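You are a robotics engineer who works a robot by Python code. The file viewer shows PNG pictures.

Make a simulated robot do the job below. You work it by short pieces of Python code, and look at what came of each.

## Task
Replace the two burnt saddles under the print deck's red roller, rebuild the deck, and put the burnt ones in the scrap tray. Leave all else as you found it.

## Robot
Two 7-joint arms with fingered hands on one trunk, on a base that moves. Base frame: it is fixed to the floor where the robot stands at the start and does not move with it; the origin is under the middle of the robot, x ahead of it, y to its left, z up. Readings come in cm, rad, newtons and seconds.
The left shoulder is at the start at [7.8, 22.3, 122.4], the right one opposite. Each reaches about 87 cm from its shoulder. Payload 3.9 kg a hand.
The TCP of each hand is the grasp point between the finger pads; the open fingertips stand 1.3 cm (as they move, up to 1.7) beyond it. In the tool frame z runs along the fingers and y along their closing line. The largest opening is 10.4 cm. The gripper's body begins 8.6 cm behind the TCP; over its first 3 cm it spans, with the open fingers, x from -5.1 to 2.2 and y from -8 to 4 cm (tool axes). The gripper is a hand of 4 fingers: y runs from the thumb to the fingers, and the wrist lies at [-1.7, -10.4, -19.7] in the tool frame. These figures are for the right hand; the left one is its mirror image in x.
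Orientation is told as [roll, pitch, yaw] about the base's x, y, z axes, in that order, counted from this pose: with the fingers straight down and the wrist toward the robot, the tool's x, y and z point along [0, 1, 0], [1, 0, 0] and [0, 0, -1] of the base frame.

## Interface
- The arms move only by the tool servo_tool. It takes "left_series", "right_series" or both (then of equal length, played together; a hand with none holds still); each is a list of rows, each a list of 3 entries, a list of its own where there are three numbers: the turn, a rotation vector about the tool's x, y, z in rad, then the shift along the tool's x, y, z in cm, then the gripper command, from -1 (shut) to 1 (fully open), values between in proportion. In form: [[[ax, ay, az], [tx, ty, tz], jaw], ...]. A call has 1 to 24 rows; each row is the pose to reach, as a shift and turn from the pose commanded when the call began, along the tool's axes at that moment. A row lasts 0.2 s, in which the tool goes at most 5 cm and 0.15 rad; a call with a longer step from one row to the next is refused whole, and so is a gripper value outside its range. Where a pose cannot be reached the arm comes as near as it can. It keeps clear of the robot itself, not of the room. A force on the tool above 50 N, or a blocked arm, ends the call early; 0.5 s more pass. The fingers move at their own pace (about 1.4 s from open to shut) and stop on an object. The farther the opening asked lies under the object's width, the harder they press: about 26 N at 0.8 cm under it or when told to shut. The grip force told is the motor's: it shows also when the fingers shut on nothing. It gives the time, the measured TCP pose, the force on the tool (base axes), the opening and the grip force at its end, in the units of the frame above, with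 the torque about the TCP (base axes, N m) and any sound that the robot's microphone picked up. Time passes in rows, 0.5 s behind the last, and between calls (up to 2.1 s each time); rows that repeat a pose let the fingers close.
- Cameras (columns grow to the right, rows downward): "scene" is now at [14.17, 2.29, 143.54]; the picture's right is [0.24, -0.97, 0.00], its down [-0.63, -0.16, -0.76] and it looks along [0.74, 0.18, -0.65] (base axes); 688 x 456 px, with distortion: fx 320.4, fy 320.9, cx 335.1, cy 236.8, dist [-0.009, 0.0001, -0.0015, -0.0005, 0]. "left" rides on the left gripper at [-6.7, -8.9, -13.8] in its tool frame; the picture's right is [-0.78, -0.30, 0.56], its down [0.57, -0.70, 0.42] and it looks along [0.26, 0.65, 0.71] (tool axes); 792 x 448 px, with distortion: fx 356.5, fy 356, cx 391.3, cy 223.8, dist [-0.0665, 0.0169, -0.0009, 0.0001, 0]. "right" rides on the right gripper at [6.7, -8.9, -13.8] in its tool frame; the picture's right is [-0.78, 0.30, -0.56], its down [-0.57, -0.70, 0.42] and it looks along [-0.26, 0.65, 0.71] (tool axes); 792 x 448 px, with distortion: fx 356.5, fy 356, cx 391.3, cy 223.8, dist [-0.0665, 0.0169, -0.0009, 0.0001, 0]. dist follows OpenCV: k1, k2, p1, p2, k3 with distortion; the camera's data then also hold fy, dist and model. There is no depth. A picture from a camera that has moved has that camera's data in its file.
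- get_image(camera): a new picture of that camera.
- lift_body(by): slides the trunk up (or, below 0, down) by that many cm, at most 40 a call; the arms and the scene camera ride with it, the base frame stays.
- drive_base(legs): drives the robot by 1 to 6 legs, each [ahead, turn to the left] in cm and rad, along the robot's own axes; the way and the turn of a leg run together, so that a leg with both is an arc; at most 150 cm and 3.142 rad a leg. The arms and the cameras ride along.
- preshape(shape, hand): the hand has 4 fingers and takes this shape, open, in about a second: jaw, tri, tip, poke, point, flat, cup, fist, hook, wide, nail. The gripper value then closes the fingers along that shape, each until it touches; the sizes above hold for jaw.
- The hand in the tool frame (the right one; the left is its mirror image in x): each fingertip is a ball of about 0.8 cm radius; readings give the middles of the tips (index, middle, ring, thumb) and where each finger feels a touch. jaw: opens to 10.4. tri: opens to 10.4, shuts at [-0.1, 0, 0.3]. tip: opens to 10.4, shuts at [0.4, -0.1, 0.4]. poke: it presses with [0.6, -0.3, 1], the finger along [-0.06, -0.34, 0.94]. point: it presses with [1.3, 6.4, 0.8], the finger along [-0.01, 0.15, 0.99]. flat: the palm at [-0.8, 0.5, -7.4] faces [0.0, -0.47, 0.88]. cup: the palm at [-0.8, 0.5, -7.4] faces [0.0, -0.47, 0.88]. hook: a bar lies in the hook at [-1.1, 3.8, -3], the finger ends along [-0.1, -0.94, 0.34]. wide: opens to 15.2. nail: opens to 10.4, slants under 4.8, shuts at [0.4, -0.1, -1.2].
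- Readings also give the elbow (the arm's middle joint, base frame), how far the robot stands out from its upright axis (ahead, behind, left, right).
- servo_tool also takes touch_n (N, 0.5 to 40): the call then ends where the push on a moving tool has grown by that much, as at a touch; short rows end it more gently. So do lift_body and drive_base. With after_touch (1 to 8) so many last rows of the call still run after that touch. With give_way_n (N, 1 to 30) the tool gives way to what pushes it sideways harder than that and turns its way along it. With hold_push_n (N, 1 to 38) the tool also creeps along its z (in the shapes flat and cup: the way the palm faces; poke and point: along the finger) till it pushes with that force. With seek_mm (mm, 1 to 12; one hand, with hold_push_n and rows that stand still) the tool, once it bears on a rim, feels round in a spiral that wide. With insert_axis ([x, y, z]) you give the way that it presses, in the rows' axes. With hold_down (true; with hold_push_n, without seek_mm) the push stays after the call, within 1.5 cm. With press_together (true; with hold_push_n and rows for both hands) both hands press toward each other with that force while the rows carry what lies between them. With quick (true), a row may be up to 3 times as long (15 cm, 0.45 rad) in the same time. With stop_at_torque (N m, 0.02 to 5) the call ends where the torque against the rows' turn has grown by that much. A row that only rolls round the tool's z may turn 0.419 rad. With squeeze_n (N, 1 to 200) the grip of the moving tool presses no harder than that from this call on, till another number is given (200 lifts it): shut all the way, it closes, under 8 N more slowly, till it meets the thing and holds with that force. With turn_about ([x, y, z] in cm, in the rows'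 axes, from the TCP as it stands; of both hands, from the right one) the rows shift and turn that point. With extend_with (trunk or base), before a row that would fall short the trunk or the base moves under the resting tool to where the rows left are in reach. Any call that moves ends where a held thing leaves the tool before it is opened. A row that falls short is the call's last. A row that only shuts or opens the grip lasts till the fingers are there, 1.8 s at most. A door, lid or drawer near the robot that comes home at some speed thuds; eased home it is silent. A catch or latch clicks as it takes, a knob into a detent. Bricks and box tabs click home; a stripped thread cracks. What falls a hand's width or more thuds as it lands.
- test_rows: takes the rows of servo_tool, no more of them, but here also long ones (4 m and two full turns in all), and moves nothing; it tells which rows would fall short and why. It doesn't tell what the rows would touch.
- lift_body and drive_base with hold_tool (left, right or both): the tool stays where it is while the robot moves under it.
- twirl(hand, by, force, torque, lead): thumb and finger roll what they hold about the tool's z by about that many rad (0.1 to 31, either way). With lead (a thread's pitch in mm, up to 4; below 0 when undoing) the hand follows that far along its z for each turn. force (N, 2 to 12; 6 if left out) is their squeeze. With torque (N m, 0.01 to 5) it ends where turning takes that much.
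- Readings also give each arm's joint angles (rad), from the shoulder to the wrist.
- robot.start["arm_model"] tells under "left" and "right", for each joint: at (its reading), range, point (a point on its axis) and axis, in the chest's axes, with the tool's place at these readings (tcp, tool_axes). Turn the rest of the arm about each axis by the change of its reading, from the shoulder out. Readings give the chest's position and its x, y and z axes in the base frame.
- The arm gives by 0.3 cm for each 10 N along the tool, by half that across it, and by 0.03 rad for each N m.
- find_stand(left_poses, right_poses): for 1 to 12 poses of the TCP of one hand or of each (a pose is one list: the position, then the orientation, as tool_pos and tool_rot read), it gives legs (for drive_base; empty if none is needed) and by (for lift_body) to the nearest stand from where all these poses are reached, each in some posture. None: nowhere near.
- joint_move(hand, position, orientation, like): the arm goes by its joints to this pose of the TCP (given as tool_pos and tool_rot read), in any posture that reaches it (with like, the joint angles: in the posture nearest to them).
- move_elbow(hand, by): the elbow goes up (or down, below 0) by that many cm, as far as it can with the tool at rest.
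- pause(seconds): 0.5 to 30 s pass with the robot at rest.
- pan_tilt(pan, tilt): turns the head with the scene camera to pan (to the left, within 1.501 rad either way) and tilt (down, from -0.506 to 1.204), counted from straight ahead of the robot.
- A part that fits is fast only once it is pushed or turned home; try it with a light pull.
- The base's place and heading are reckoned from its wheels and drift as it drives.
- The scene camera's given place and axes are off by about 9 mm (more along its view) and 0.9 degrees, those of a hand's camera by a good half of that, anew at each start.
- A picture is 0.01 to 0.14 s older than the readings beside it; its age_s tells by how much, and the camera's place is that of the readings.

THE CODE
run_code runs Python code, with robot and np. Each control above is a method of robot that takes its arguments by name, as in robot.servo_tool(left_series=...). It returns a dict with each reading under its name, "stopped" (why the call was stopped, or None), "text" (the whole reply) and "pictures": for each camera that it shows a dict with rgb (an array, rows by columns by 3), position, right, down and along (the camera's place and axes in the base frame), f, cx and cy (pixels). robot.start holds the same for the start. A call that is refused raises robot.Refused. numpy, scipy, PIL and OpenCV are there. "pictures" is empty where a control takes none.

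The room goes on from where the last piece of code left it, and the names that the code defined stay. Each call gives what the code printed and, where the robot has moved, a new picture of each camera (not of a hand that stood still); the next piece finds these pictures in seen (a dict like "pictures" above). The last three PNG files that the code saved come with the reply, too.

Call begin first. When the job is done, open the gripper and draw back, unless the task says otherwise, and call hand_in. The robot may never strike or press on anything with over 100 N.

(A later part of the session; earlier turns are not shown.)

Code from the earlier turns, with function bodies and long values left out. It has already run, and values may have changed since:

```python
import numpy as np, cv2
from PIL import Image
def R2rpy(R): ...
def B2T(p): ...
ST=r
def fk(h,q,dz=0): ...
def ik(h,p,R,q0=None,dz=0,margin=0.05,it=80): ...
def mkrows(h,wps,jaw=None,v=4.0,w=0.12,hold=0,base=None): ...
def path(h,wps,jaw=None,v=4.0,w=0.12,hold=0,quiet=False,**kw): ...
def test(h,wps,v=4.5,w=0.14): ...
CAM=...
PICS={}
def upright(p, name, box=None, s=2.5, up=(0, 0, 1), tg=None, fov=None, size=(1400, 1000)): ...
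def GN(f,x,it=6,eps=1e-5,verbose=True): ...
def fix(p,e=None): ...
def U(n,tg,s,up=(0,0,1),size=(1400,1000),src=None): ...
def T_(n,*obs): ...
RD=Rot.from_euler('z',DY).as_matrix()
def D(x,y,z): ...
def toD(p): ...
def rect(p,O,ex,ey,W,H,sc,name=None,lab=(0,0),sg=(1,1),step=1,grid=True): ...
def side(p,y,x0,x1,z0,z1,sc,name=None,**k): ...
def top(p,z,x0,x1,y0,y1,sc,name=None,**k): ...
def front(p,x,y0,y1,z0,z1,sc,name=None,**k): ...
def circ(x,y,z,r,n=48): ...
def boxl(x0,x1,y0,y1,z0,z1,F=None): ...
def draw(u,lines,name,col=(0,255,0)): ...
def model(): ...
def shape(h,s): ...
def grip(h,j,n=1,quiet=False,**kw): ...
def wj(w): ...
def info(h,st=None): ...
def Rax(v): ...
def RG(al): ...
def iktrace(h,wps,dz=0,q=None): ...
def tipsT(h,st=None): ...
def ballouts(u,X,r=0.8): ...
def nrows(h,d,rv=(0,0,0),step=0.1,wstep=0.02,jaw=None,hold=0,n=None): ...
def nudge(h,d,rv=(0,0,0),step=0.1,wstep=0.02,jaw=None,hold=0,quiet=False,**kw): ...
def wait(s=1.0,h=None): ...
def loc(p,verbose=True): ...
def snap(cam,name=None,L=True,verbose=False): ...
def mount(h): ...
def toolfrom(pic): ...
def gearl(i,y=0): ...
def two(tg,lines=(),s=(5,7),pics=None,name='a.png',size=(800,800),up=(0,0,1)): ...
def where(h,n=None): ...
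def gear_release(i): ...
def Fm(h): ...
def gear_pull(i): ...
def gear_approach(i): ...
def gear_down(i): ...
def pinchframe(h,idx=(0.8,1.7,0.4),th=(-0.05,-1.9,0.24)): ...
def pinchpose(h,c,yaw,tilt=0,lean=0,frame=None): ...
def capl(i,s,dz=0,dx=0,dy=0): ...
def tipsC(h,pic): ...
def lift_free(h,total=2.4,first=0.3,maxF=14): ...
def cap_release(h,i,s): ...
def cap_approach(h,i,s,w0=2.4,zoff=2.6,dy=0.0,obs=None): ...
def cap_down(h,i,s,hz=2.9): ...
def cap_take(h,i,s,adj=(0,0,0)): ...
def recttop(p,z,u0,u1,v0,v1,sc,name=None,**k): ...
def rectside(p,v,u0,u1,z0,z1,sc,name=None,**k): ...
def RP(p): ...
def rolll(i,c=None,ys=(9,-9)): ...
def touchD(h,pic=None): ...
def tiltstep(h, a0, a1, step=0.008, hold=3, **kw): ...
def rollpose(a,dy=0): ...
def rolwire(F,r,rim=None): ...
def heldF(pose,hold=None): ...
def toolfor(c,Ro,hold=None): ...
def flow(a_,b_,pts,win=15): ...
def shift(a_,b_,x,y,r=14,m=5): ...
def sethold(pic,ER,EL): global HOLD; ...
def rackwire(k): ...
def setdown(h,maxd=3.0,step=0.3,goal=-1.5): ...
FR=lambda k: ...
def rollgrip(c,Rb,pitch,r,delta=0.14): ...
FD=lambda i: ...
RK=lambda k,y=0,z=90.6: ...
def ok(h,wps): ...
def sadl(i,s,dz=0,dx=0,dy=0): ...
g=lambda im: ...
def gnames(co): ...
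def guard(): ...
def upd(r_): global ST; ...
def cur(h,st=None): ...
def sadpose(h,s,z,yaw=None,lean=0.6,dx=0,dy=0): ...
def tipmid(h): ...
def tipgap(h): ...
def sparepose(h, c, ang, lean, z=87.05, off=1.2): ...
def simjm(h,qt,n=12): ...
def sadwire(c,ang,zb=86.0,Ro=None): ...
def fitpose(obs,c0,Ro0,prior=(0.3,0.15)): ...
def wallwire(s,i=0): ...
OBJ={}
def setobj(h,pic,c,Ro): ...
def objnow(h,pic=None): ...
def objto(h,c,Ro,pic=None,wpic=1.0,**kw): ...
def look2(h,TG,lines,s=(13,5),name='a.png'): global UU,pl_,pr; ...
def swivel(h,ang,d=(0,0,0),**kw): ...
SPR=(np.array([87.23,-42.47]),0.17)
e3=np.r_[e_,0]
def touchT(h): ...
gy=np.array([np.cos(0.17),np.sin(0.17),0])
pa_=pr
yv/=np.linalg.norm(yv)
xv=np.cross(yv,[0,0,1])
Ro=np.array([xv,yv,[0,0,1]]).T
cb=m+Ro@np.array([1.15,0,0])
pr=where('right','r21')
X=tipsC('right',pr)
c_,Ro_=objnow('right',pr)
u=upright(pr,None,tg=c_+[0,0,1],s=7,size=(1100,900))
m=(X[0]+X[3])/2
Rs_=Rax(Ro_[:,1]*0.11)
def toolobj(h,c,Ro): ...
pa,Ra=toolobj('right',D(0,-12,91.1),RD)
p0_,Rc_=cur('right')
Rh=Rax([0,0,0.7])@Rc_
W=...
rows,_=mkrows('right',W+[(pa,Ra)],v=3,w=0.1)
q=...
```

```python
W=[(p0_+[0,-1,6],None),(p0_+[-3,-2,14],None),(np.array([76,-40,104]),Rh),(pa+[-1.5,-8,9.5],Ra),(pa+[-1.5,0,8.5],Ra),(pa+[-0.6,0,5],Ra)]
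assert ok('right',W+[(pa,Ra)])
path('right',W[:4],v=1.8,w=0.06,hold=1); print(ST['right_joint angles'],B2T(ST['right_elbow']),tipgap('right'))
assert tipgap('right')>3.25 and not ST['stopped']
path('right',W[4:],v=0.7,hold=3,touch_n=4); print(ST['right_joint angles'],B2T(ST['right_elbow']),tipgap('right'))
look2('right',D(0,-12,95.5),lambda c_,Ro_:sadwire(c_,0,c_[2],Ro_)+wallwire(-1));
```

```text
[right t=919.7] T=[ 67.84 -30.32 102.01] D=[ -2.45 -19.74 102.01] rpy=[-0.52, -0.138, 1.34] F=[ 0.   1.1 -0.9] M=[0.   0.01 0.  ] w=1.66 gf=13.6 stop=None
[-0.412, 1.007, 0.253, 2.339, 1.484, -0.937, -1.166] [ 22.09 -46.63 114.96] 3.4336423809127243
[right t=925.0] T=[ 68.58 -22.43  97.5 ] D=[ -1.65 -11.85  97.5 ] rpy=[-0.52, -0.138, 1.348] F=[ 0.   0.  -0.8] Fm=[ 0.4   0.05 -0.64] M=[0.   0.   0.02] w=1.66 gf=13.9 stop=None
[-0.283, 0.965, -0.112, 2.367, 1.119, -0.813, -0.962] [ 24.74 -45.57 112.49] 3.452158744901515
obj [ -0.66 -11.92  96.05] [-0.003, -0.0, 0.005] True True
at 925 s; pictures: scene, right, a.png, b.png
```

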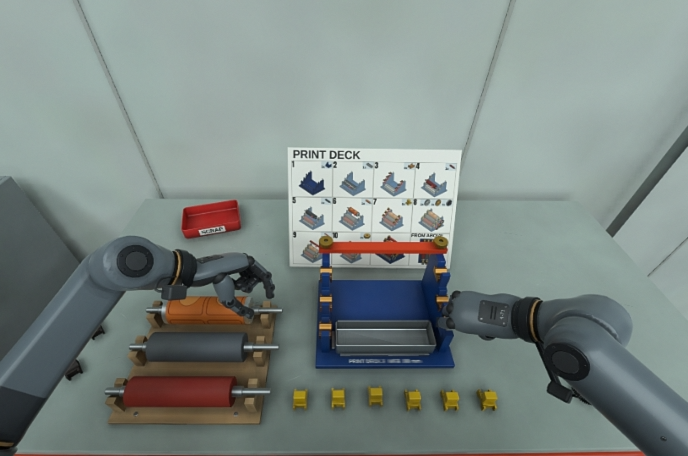

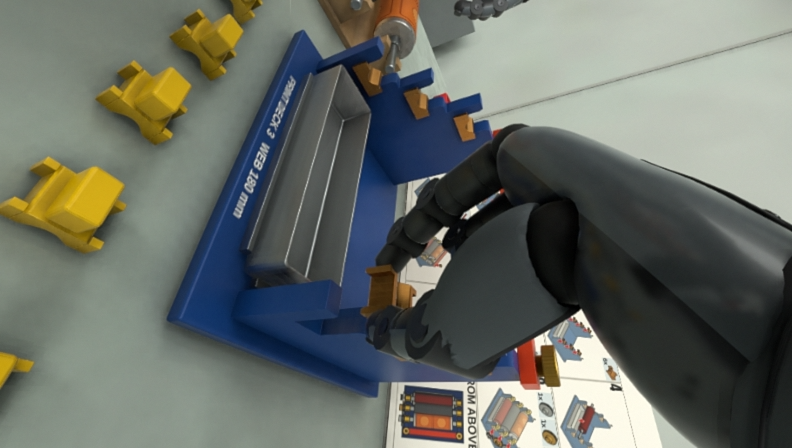

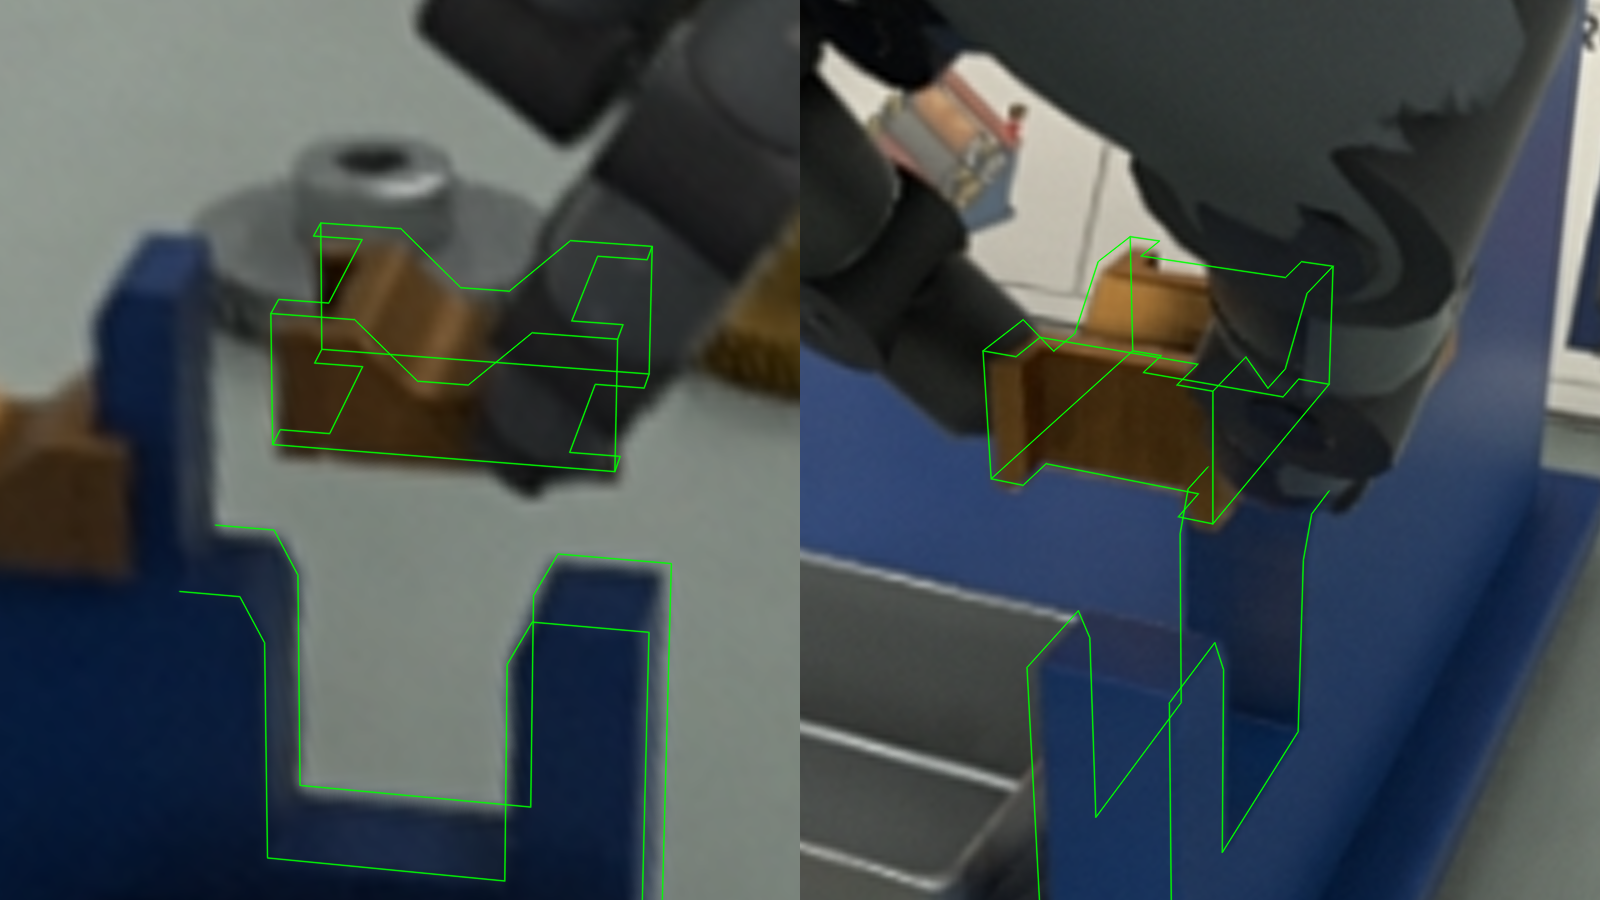

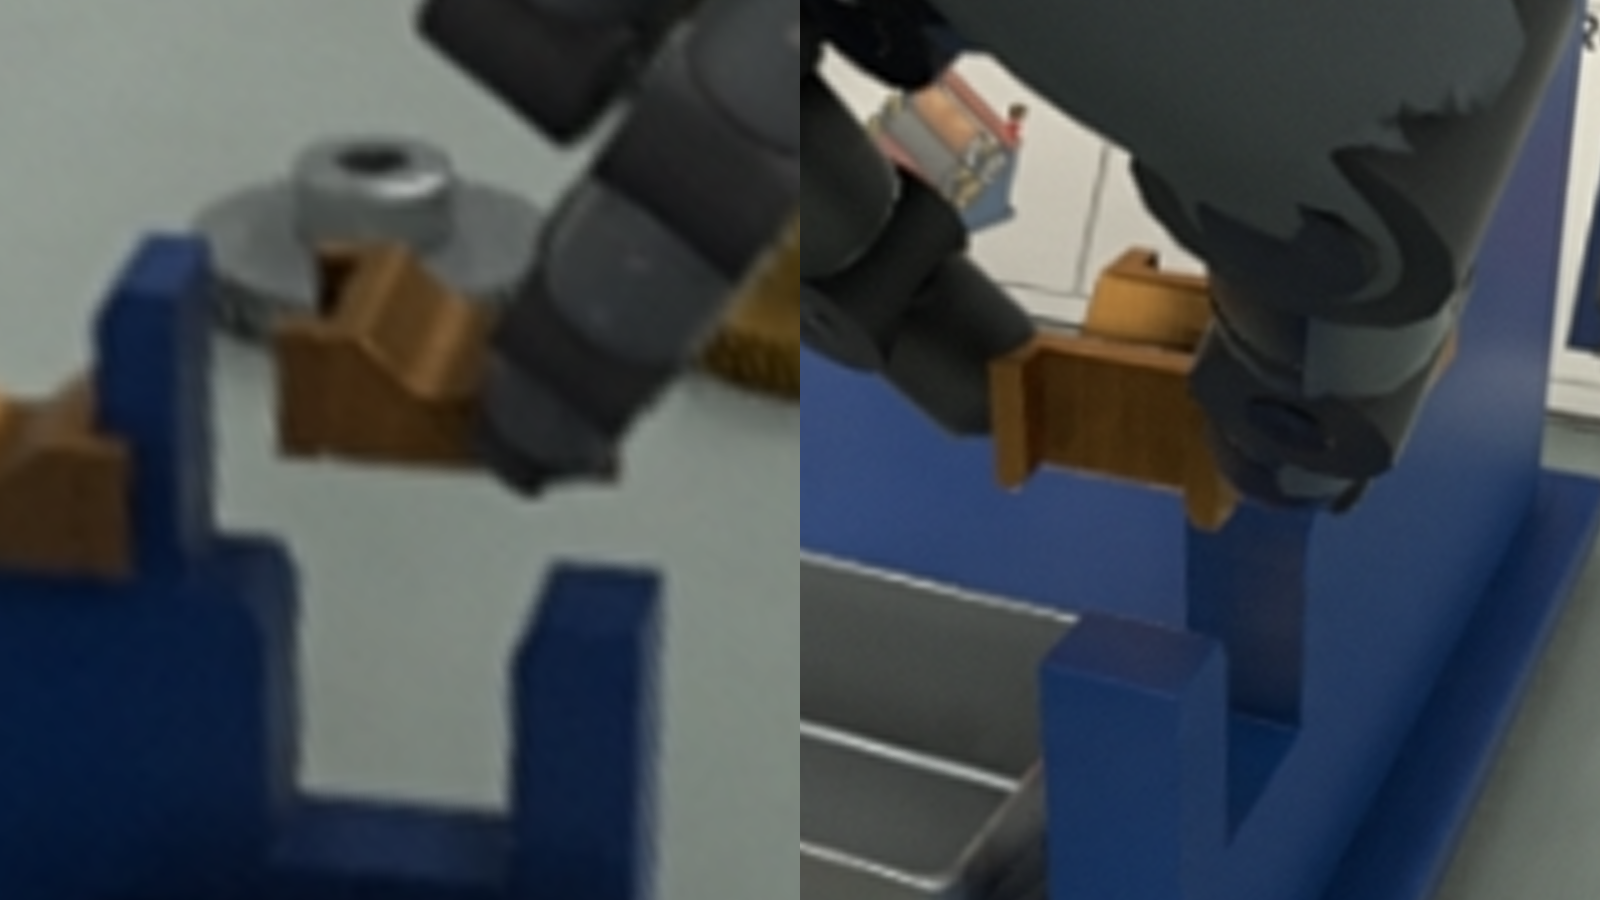

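```python
objto('right',D(0.0,-12.02,94.7),RD@Rax([0,0.045,0]),pr,step=0.15,wstep=0.01,hold=3,touch_n=3)
look2('right',D(0,-12,94.5),lambda c_,Ro_:sadwire(c_,0,c_[2],Ro_)+wallwire(-1));
```

```text
[right t=928.0] T=[ 69.3  -22.53  96.35] D=[ -0.93 -11.96  96.35] rpy=[-0.475, -0.132, 1.333] F=[ 0.2 -0.2 -1.6] Fm=[ 0.57  0.12 -0.59] M=[-0.02  0.03  0.01] w=1.66 gf=13.8 stop=None
obj [ -0.02 -12.04  94.71] [0.002, 0.046, -0.004] True True
at 928 s; pictures: scene, right, a.png, b.png
```

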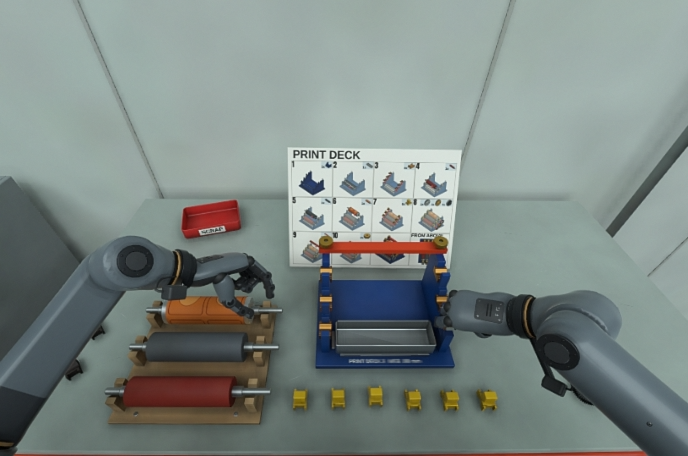

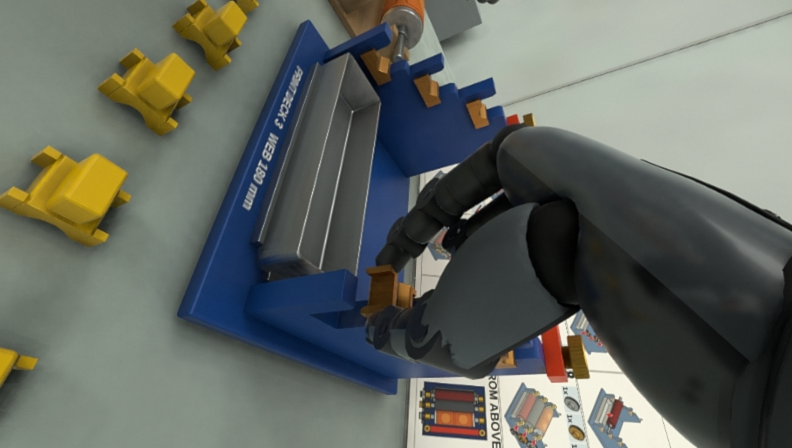

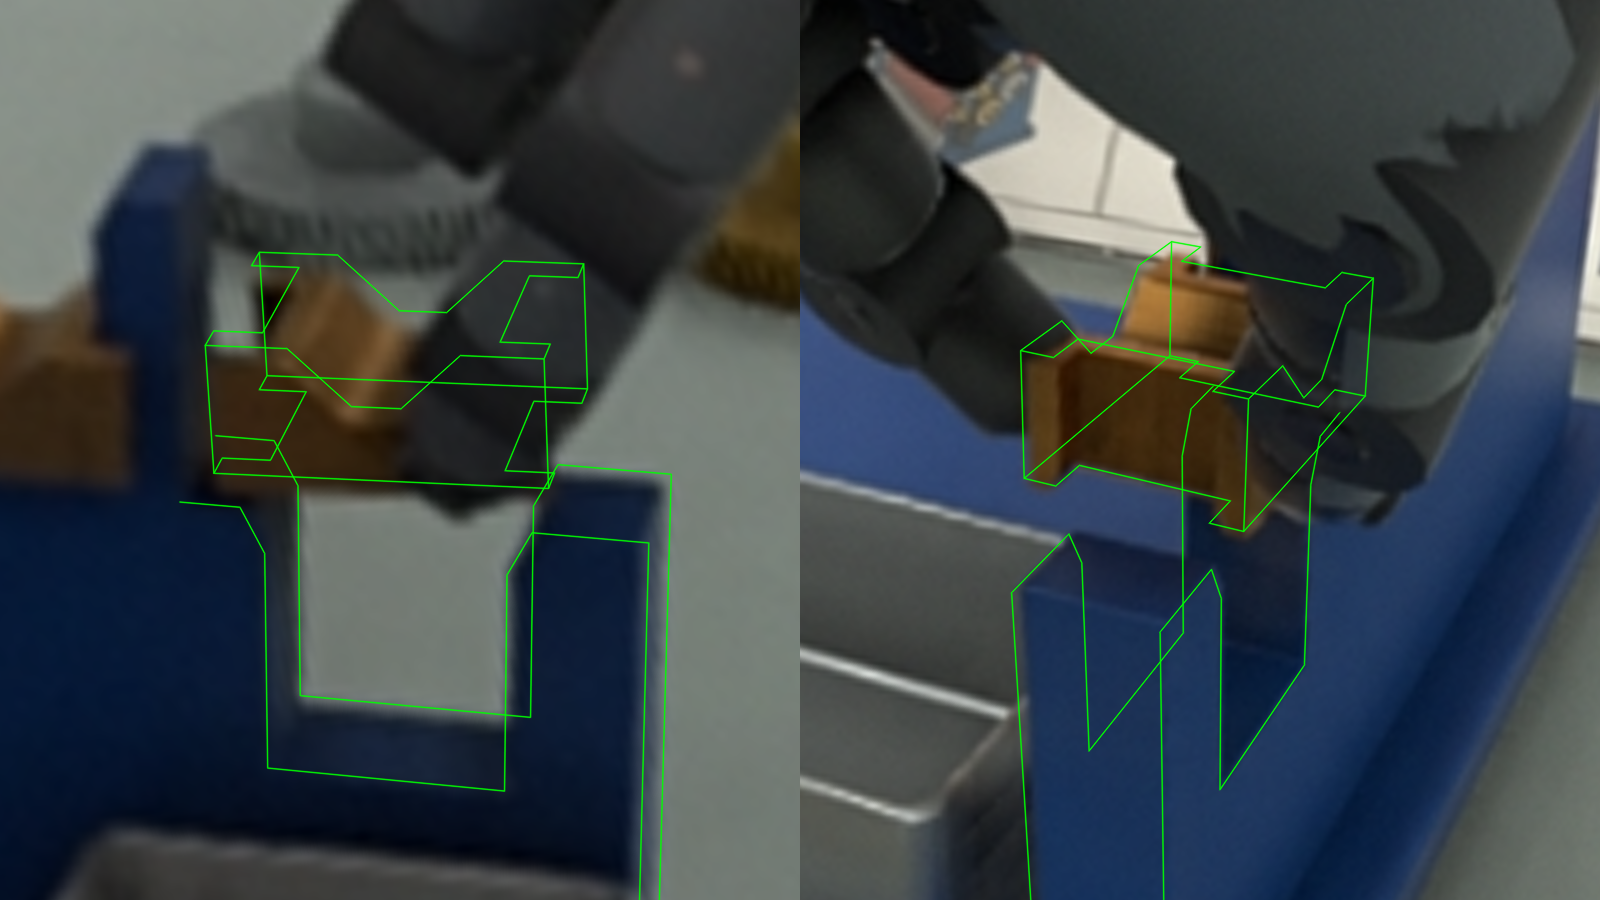

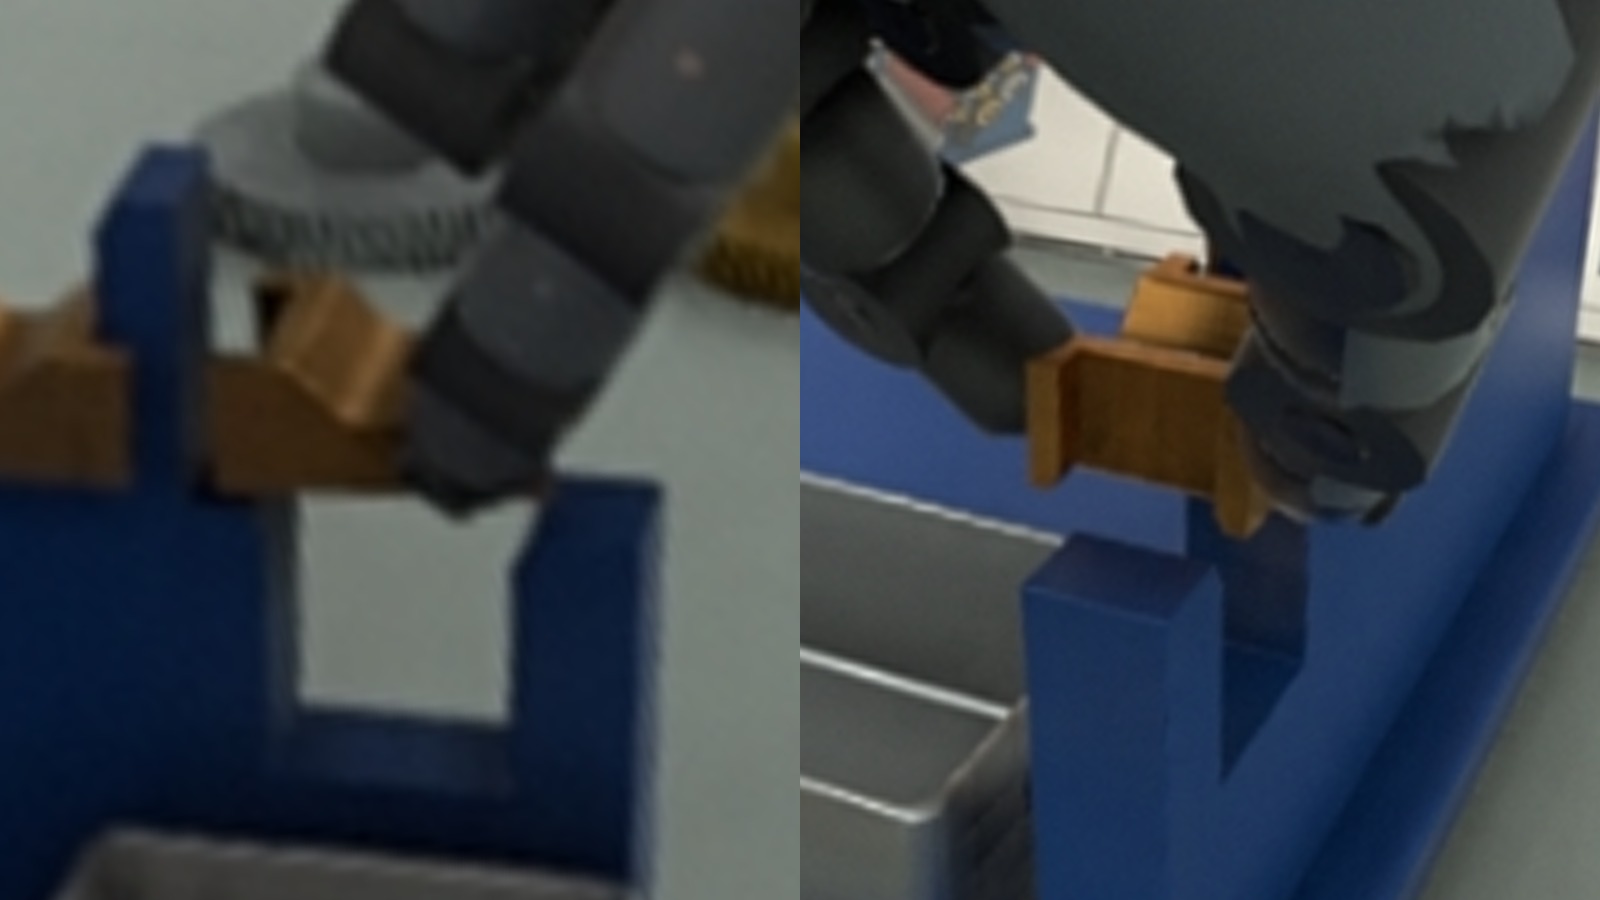

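```python
def descend(h,n,dz=0.35,gain=0.05,lim=2.5,bias=(0,0),w0=0.75):
    for k in range(n):
        f_=Fm(h) if ST.get(h+'_mean force') else np.zeros(3); f_=RD.T@f_
        d_=np.clip(np.where(np.abs(f_[:2])>0.6,f_[:2]*gain,0),-.1,.1)+np.array(bias)*(k==0)
        r_=nudge(h,(d_[0],d_[1],-dz),step=0.07,hold=3,touch_n=3,quiet=True); c_,_=objnow(h)
        f_=Fm(h) if ST.get(h+'_mean force') else B2T(ST[h+'_ft_force'])
        print('obj',toD(c_),'F',f_.round(2),'gap',round(tipgap(h),2),'STOP' if r_['stopped'] else '')
        if r_['stopped'] or f_[2]+w0>lim: return False
    return True
descend('right',4,bias=(-0.04,0),lim=1.3)
look2('right',D(0,-12,93.5),lambda c_,Ro_:sadwire(c_,0,c_[2],Ro_));
```

```text
obj [  0.05 -12.16  94.6 ] F [ 0.08 -0.01 -1.19] gap 3.46 
obj [  0.07 -12.33  94.26] F [ 0.01  0.33 -0.39] gap 3.46 
obj [ -0.08 -12.02  93.69] F [ 0.09  0.44 -0.8 ] gap 3.45 
obj [ -0.07 -12.16  93.34] F [-0.18 -0.62 -0.44] gap 3.47 
obj [ -0.12 -12.1   93.22] [0.003, 0.044, -0.004] True True
at 936 s; pictures: scene, right, a.png, b.png
```

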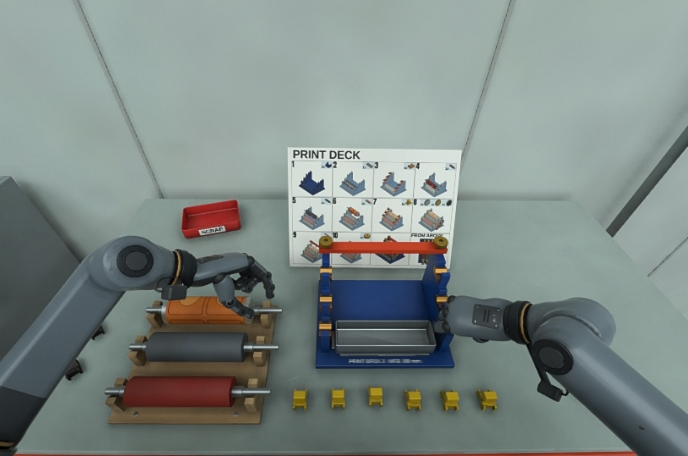

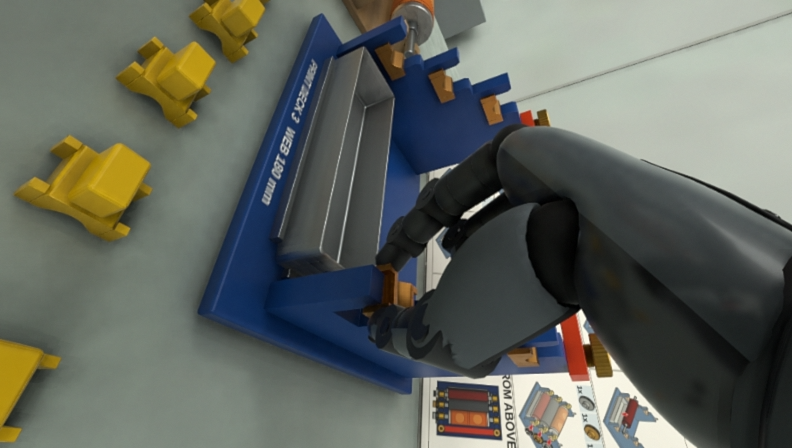

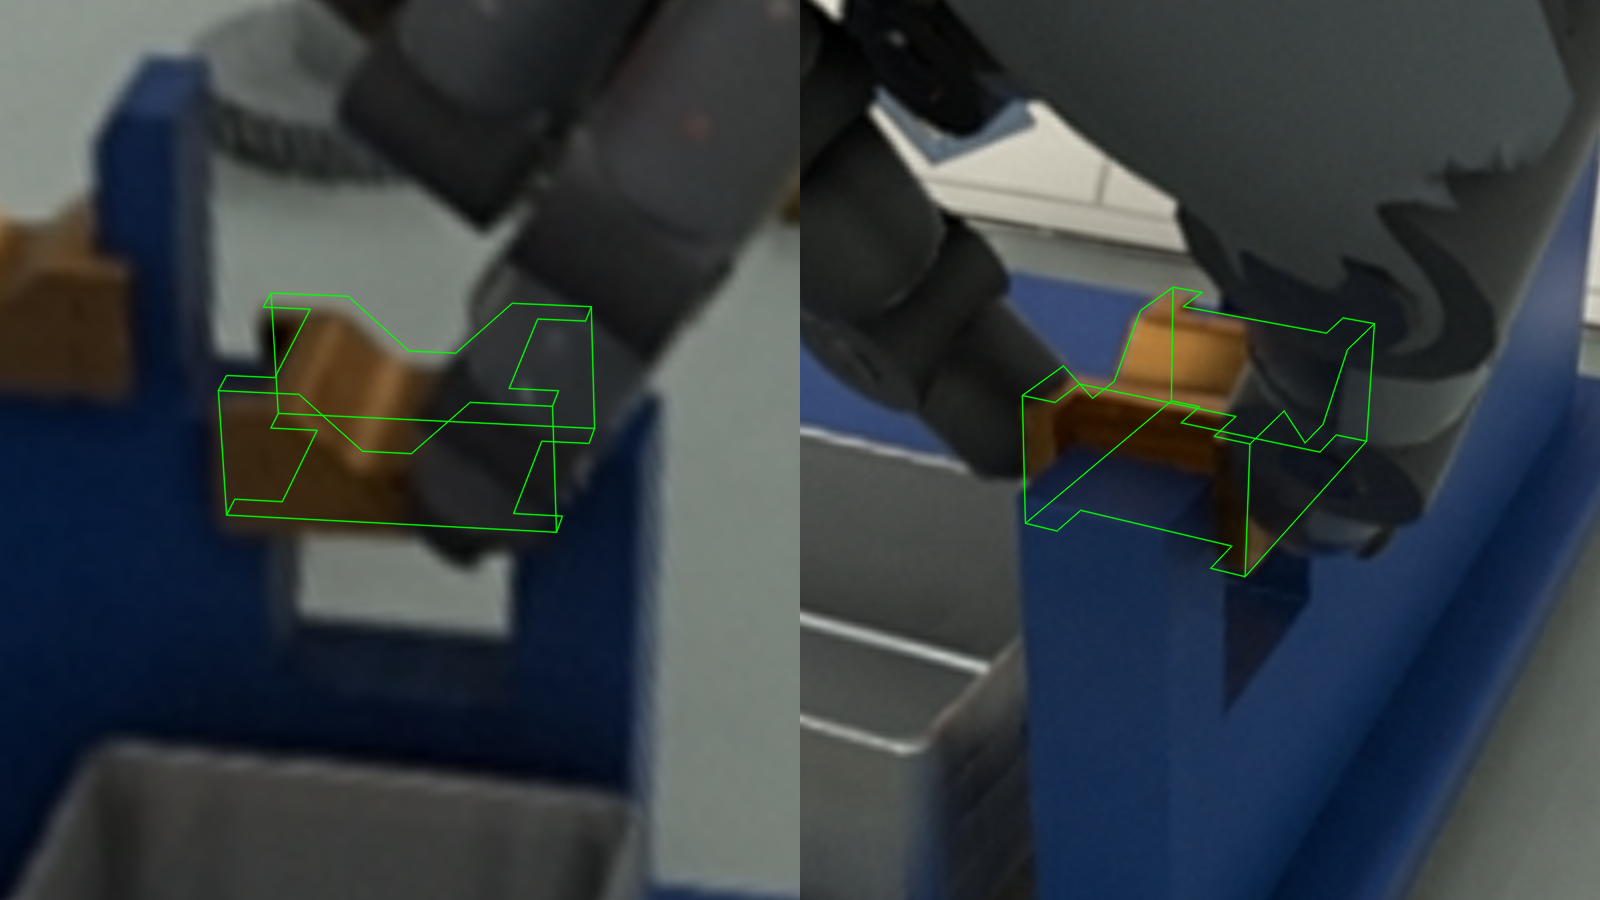

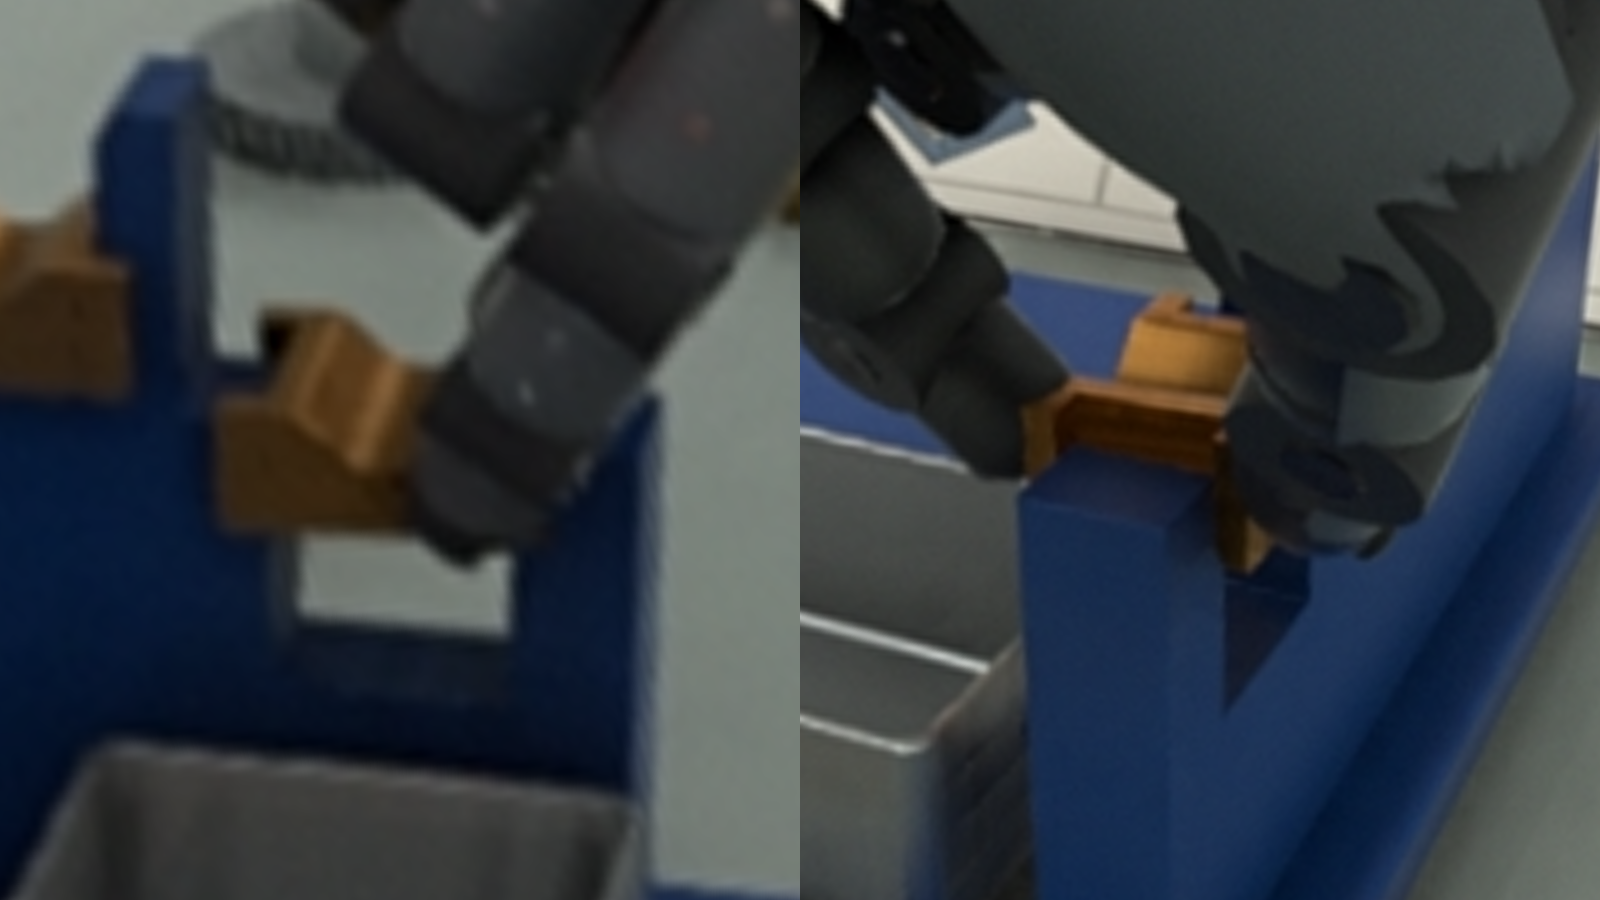

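```python
swivel('right',-0.03,d=(0,0,-0.2),step=0.06,wstep=0.012,hold=3,touch_n=3)
descend('right',7,lim=2.2)
wait(0.6,'right'); touchD('right')
look2('right',D(0,-12,93),lambda c_,Ro_:sadwire(D(-0.02,-12.05,0),0,91.1,RD));
```

```text
[right t=937.1] T=[ 69.36 -22.62  94.76] D=[ -0.87 -12.05  94.76] rpy=[-0.506, -0.139, 1.338] F=[-0.6  0.5 -0.1] Fm=[-0.09 -0.19 -0.75] M=[-0.02  0.04  0.03] w=1.53 gf=14.1 stop=None
obj [  0.03 -12.13  92.89] F [ 0.3  -0.46 -0.72] gap 3.4 
obj [  0.08 -12.19  92.5 ] F [-0.21  0.22 -0.61] gap 3.4 
obj [ -0.09 -12.16  92.17] F [-0.27 -0.07 -0.61] gap 3.51 
obj [ -0.05 -12.06  91.81] F [-0.08  0.   -0.42] gap 3.29 
obj [ -0.02 -12.13  91.38] F [ 1.62 -0.24 -0.18] gap 3.43 
obj [ -0.02 -12.13  91.21] F [ 0.09 -0.35  2.17] gap 3.43 
[right t=948.8] T=[ 69.2  -22.55  92.73] D=[ -1.03 -11.98  92.73] rpy=[-0.506, -0.139, 1.338] F=[1.3 0.1 2.4] Fm=[ 0.32 -0.2   2.23] M=[0.   0.05 0.  ] w=1.52 gf=14.5 stop=None
touch [[-1.18, -10.74, 92.18], None, None, [-1.18, -13.21, 92.28]]
obj [ -0.12 -12.07  91.24] [0.002, 0.016, -0.003] True True
at 949 s; pictures: scene, right, a.png, b.png
```

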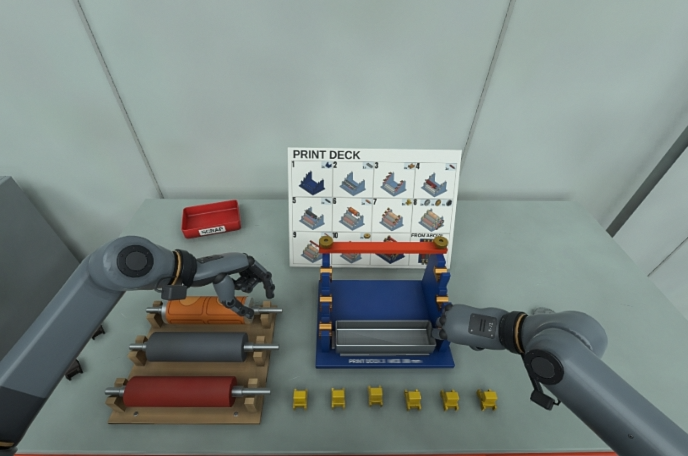

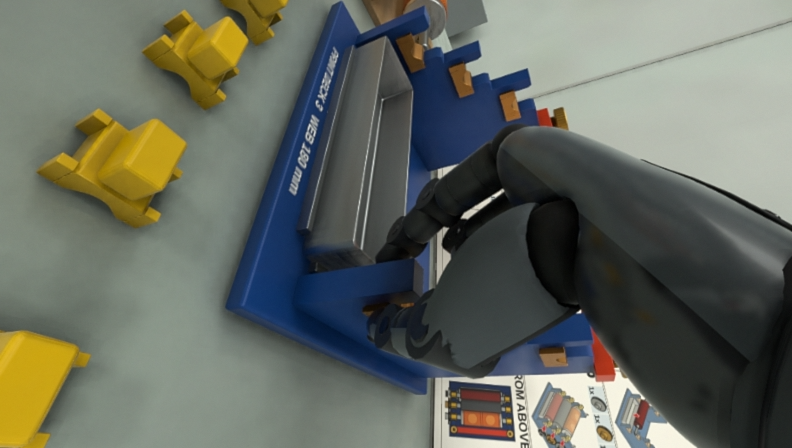

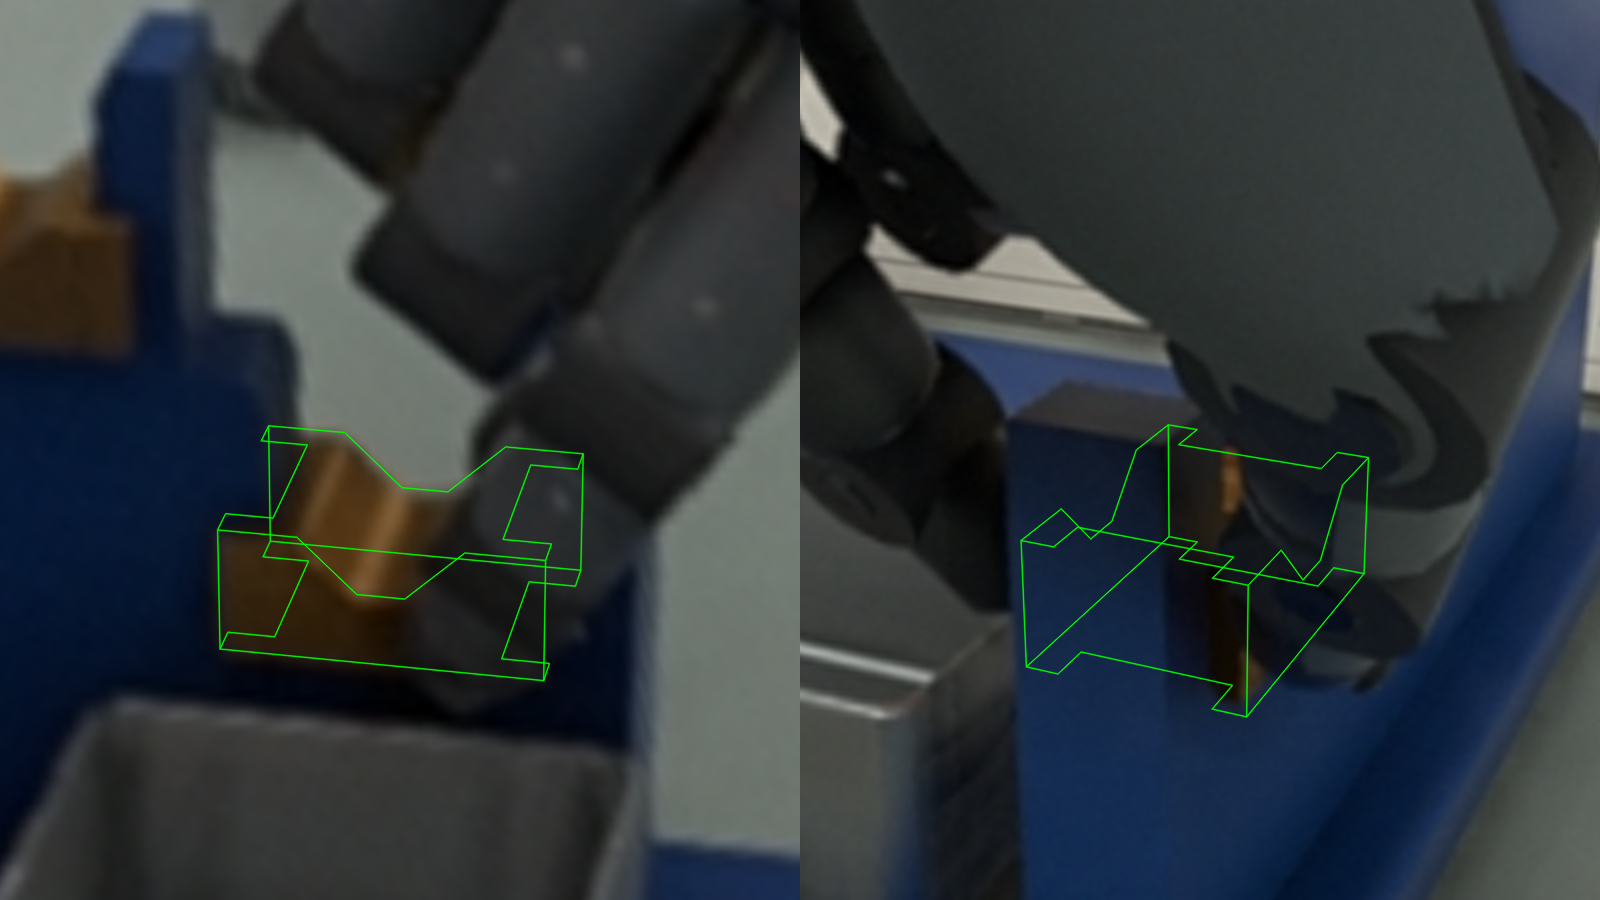

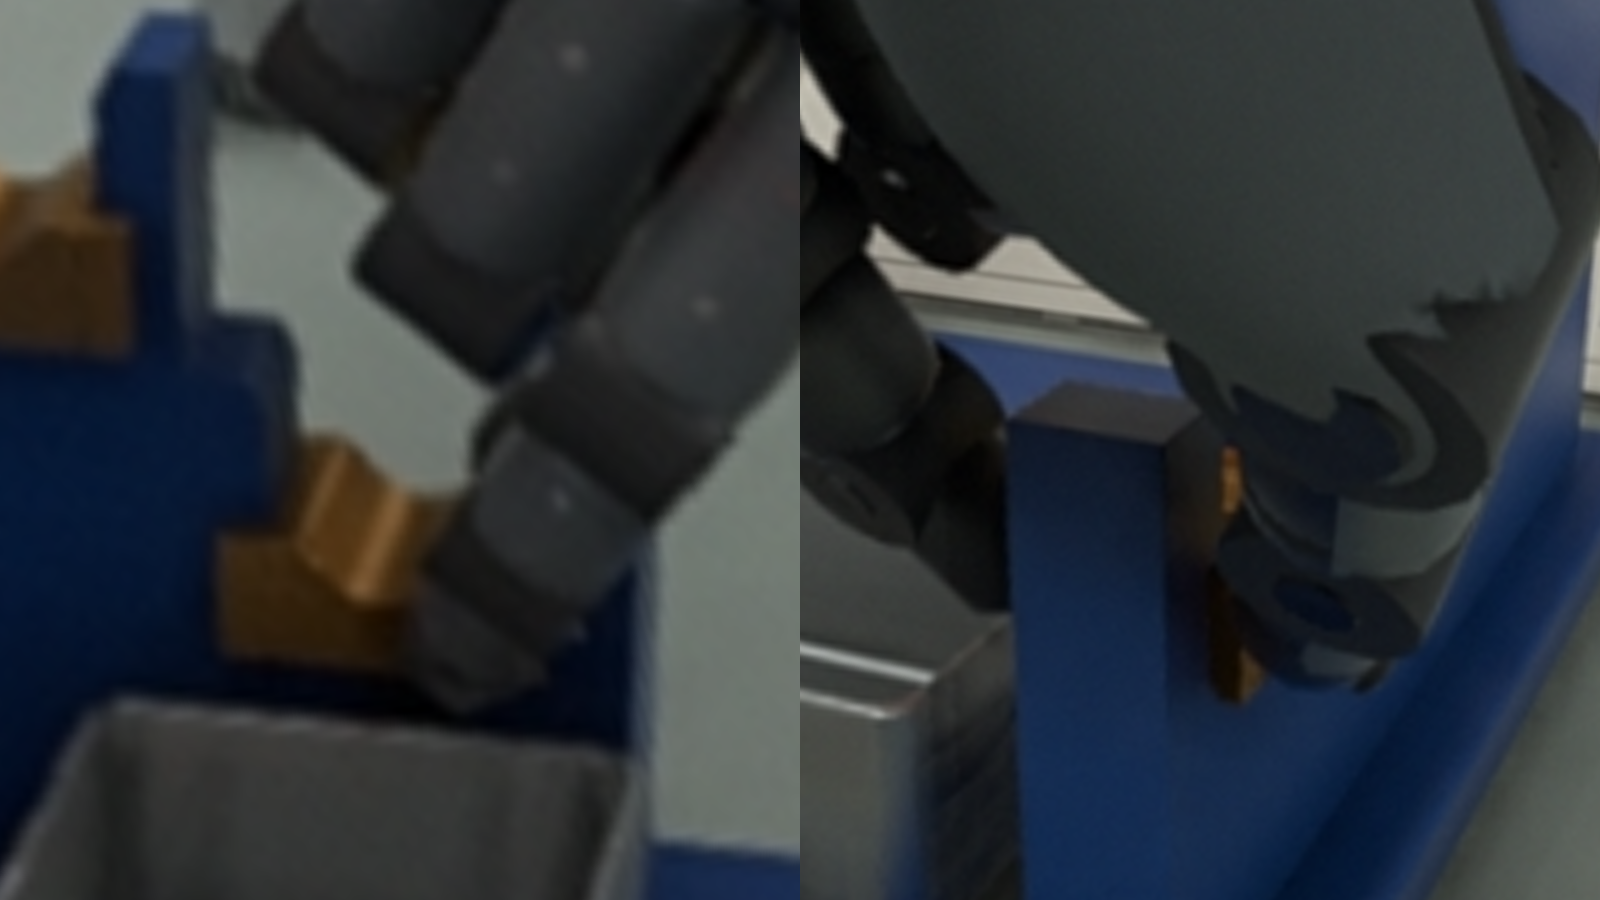

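```python
nudge('right',(0,0,-0.25),step=0.06,hold=3,touch_n=4)
nudge('right',(0,0,0.15),step=0.08,hold=2,quiet=True)
grip('right',wj(3.1),n=2); touchD('right')
nudge('right',(-0.4,0,1.0),step=0.15,hold=1,touch_n=4)
nudge('right',(-1.2,0,6),step=0.5,hold=2,touch_n=4)
pO,RO=cur('right',PICS['r13']['st']); pO=pO+[0,0,1.5]; ROBS=(pO,RO); p0_,Rc_=cur('right')
W=[(p0_+[0,-6,3],None),(pO+[0,-2,4],RO),(pO,RO)]
assert ok('right',W); path('right',W,v=2,w=0.07,hold=2)
pl_=snap('left','l22'); pr=snap('right','r22')
a_=[side(pr,-13.2,-3,6,90,97,85),side(PICS['r13'],-13.2,-3,6,90,97,85)]; b_=[side(pl_,13.2,-3,6,90,97,85),side(PICS['l13'],13.2,-3,6,90,97,85)]
Image.fromarray(np.vstack([np.hstack(a_),np.hstack(b_)])).save('a.png')
import linecache
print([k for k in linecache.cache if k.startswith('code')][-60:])
```

```text
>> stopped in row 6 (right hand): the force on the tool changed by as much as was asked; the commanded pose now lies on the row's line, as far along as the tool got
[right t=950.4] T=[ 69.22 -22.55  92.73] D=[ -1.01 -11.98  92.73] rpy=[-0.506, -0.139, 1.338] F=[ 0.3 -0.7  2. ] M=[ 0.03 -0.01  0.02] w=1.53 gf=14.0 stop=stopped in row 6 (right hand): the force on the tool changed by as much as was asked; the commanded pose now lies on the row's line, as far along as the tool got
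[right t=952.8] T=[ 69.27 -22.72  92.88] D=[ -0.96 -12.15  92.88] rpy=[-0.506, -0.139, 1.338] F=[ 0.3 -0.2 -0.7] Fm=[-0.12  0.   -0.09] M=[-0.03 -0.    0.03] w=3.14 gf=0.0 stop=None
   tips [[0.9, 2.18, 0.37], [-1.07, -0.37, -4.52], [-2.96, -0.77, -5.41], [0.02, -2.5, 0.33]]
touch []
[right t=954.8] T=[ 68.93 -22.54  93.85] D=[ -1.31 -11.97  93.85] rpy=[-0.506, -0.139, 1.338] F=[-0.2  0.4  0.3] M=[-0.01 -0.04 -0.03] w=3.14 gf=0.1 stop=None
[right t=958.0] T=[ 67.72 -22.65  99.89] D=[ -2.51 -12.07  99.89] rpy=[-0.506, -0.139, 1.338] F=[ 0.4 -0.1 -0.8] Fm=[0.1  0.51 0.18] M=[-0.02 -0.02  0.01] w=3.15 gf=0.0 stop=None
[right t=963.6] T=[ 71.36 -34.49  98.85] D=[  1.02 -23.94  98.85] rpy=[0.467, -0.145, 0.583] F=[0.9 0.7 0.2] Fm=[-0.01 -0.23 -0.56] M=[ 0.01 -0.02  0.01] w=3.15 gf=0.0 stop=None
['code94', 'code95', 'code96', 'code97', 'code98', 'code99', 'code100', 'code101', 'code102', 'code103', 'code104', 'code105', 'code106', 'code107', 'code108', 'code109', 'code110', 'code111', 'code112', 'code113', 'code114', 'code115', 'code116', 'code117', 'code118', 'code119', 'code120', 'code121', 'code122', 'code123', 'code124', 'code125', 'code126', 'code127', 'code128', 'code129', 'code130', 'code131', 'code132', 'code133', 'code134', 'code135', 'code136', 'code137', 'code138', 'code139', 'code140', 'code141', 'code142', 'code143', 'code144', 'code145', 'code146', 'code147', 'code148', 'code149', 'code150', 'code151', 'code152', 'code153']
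at 964 s; pictures: scene, right, a.png
```

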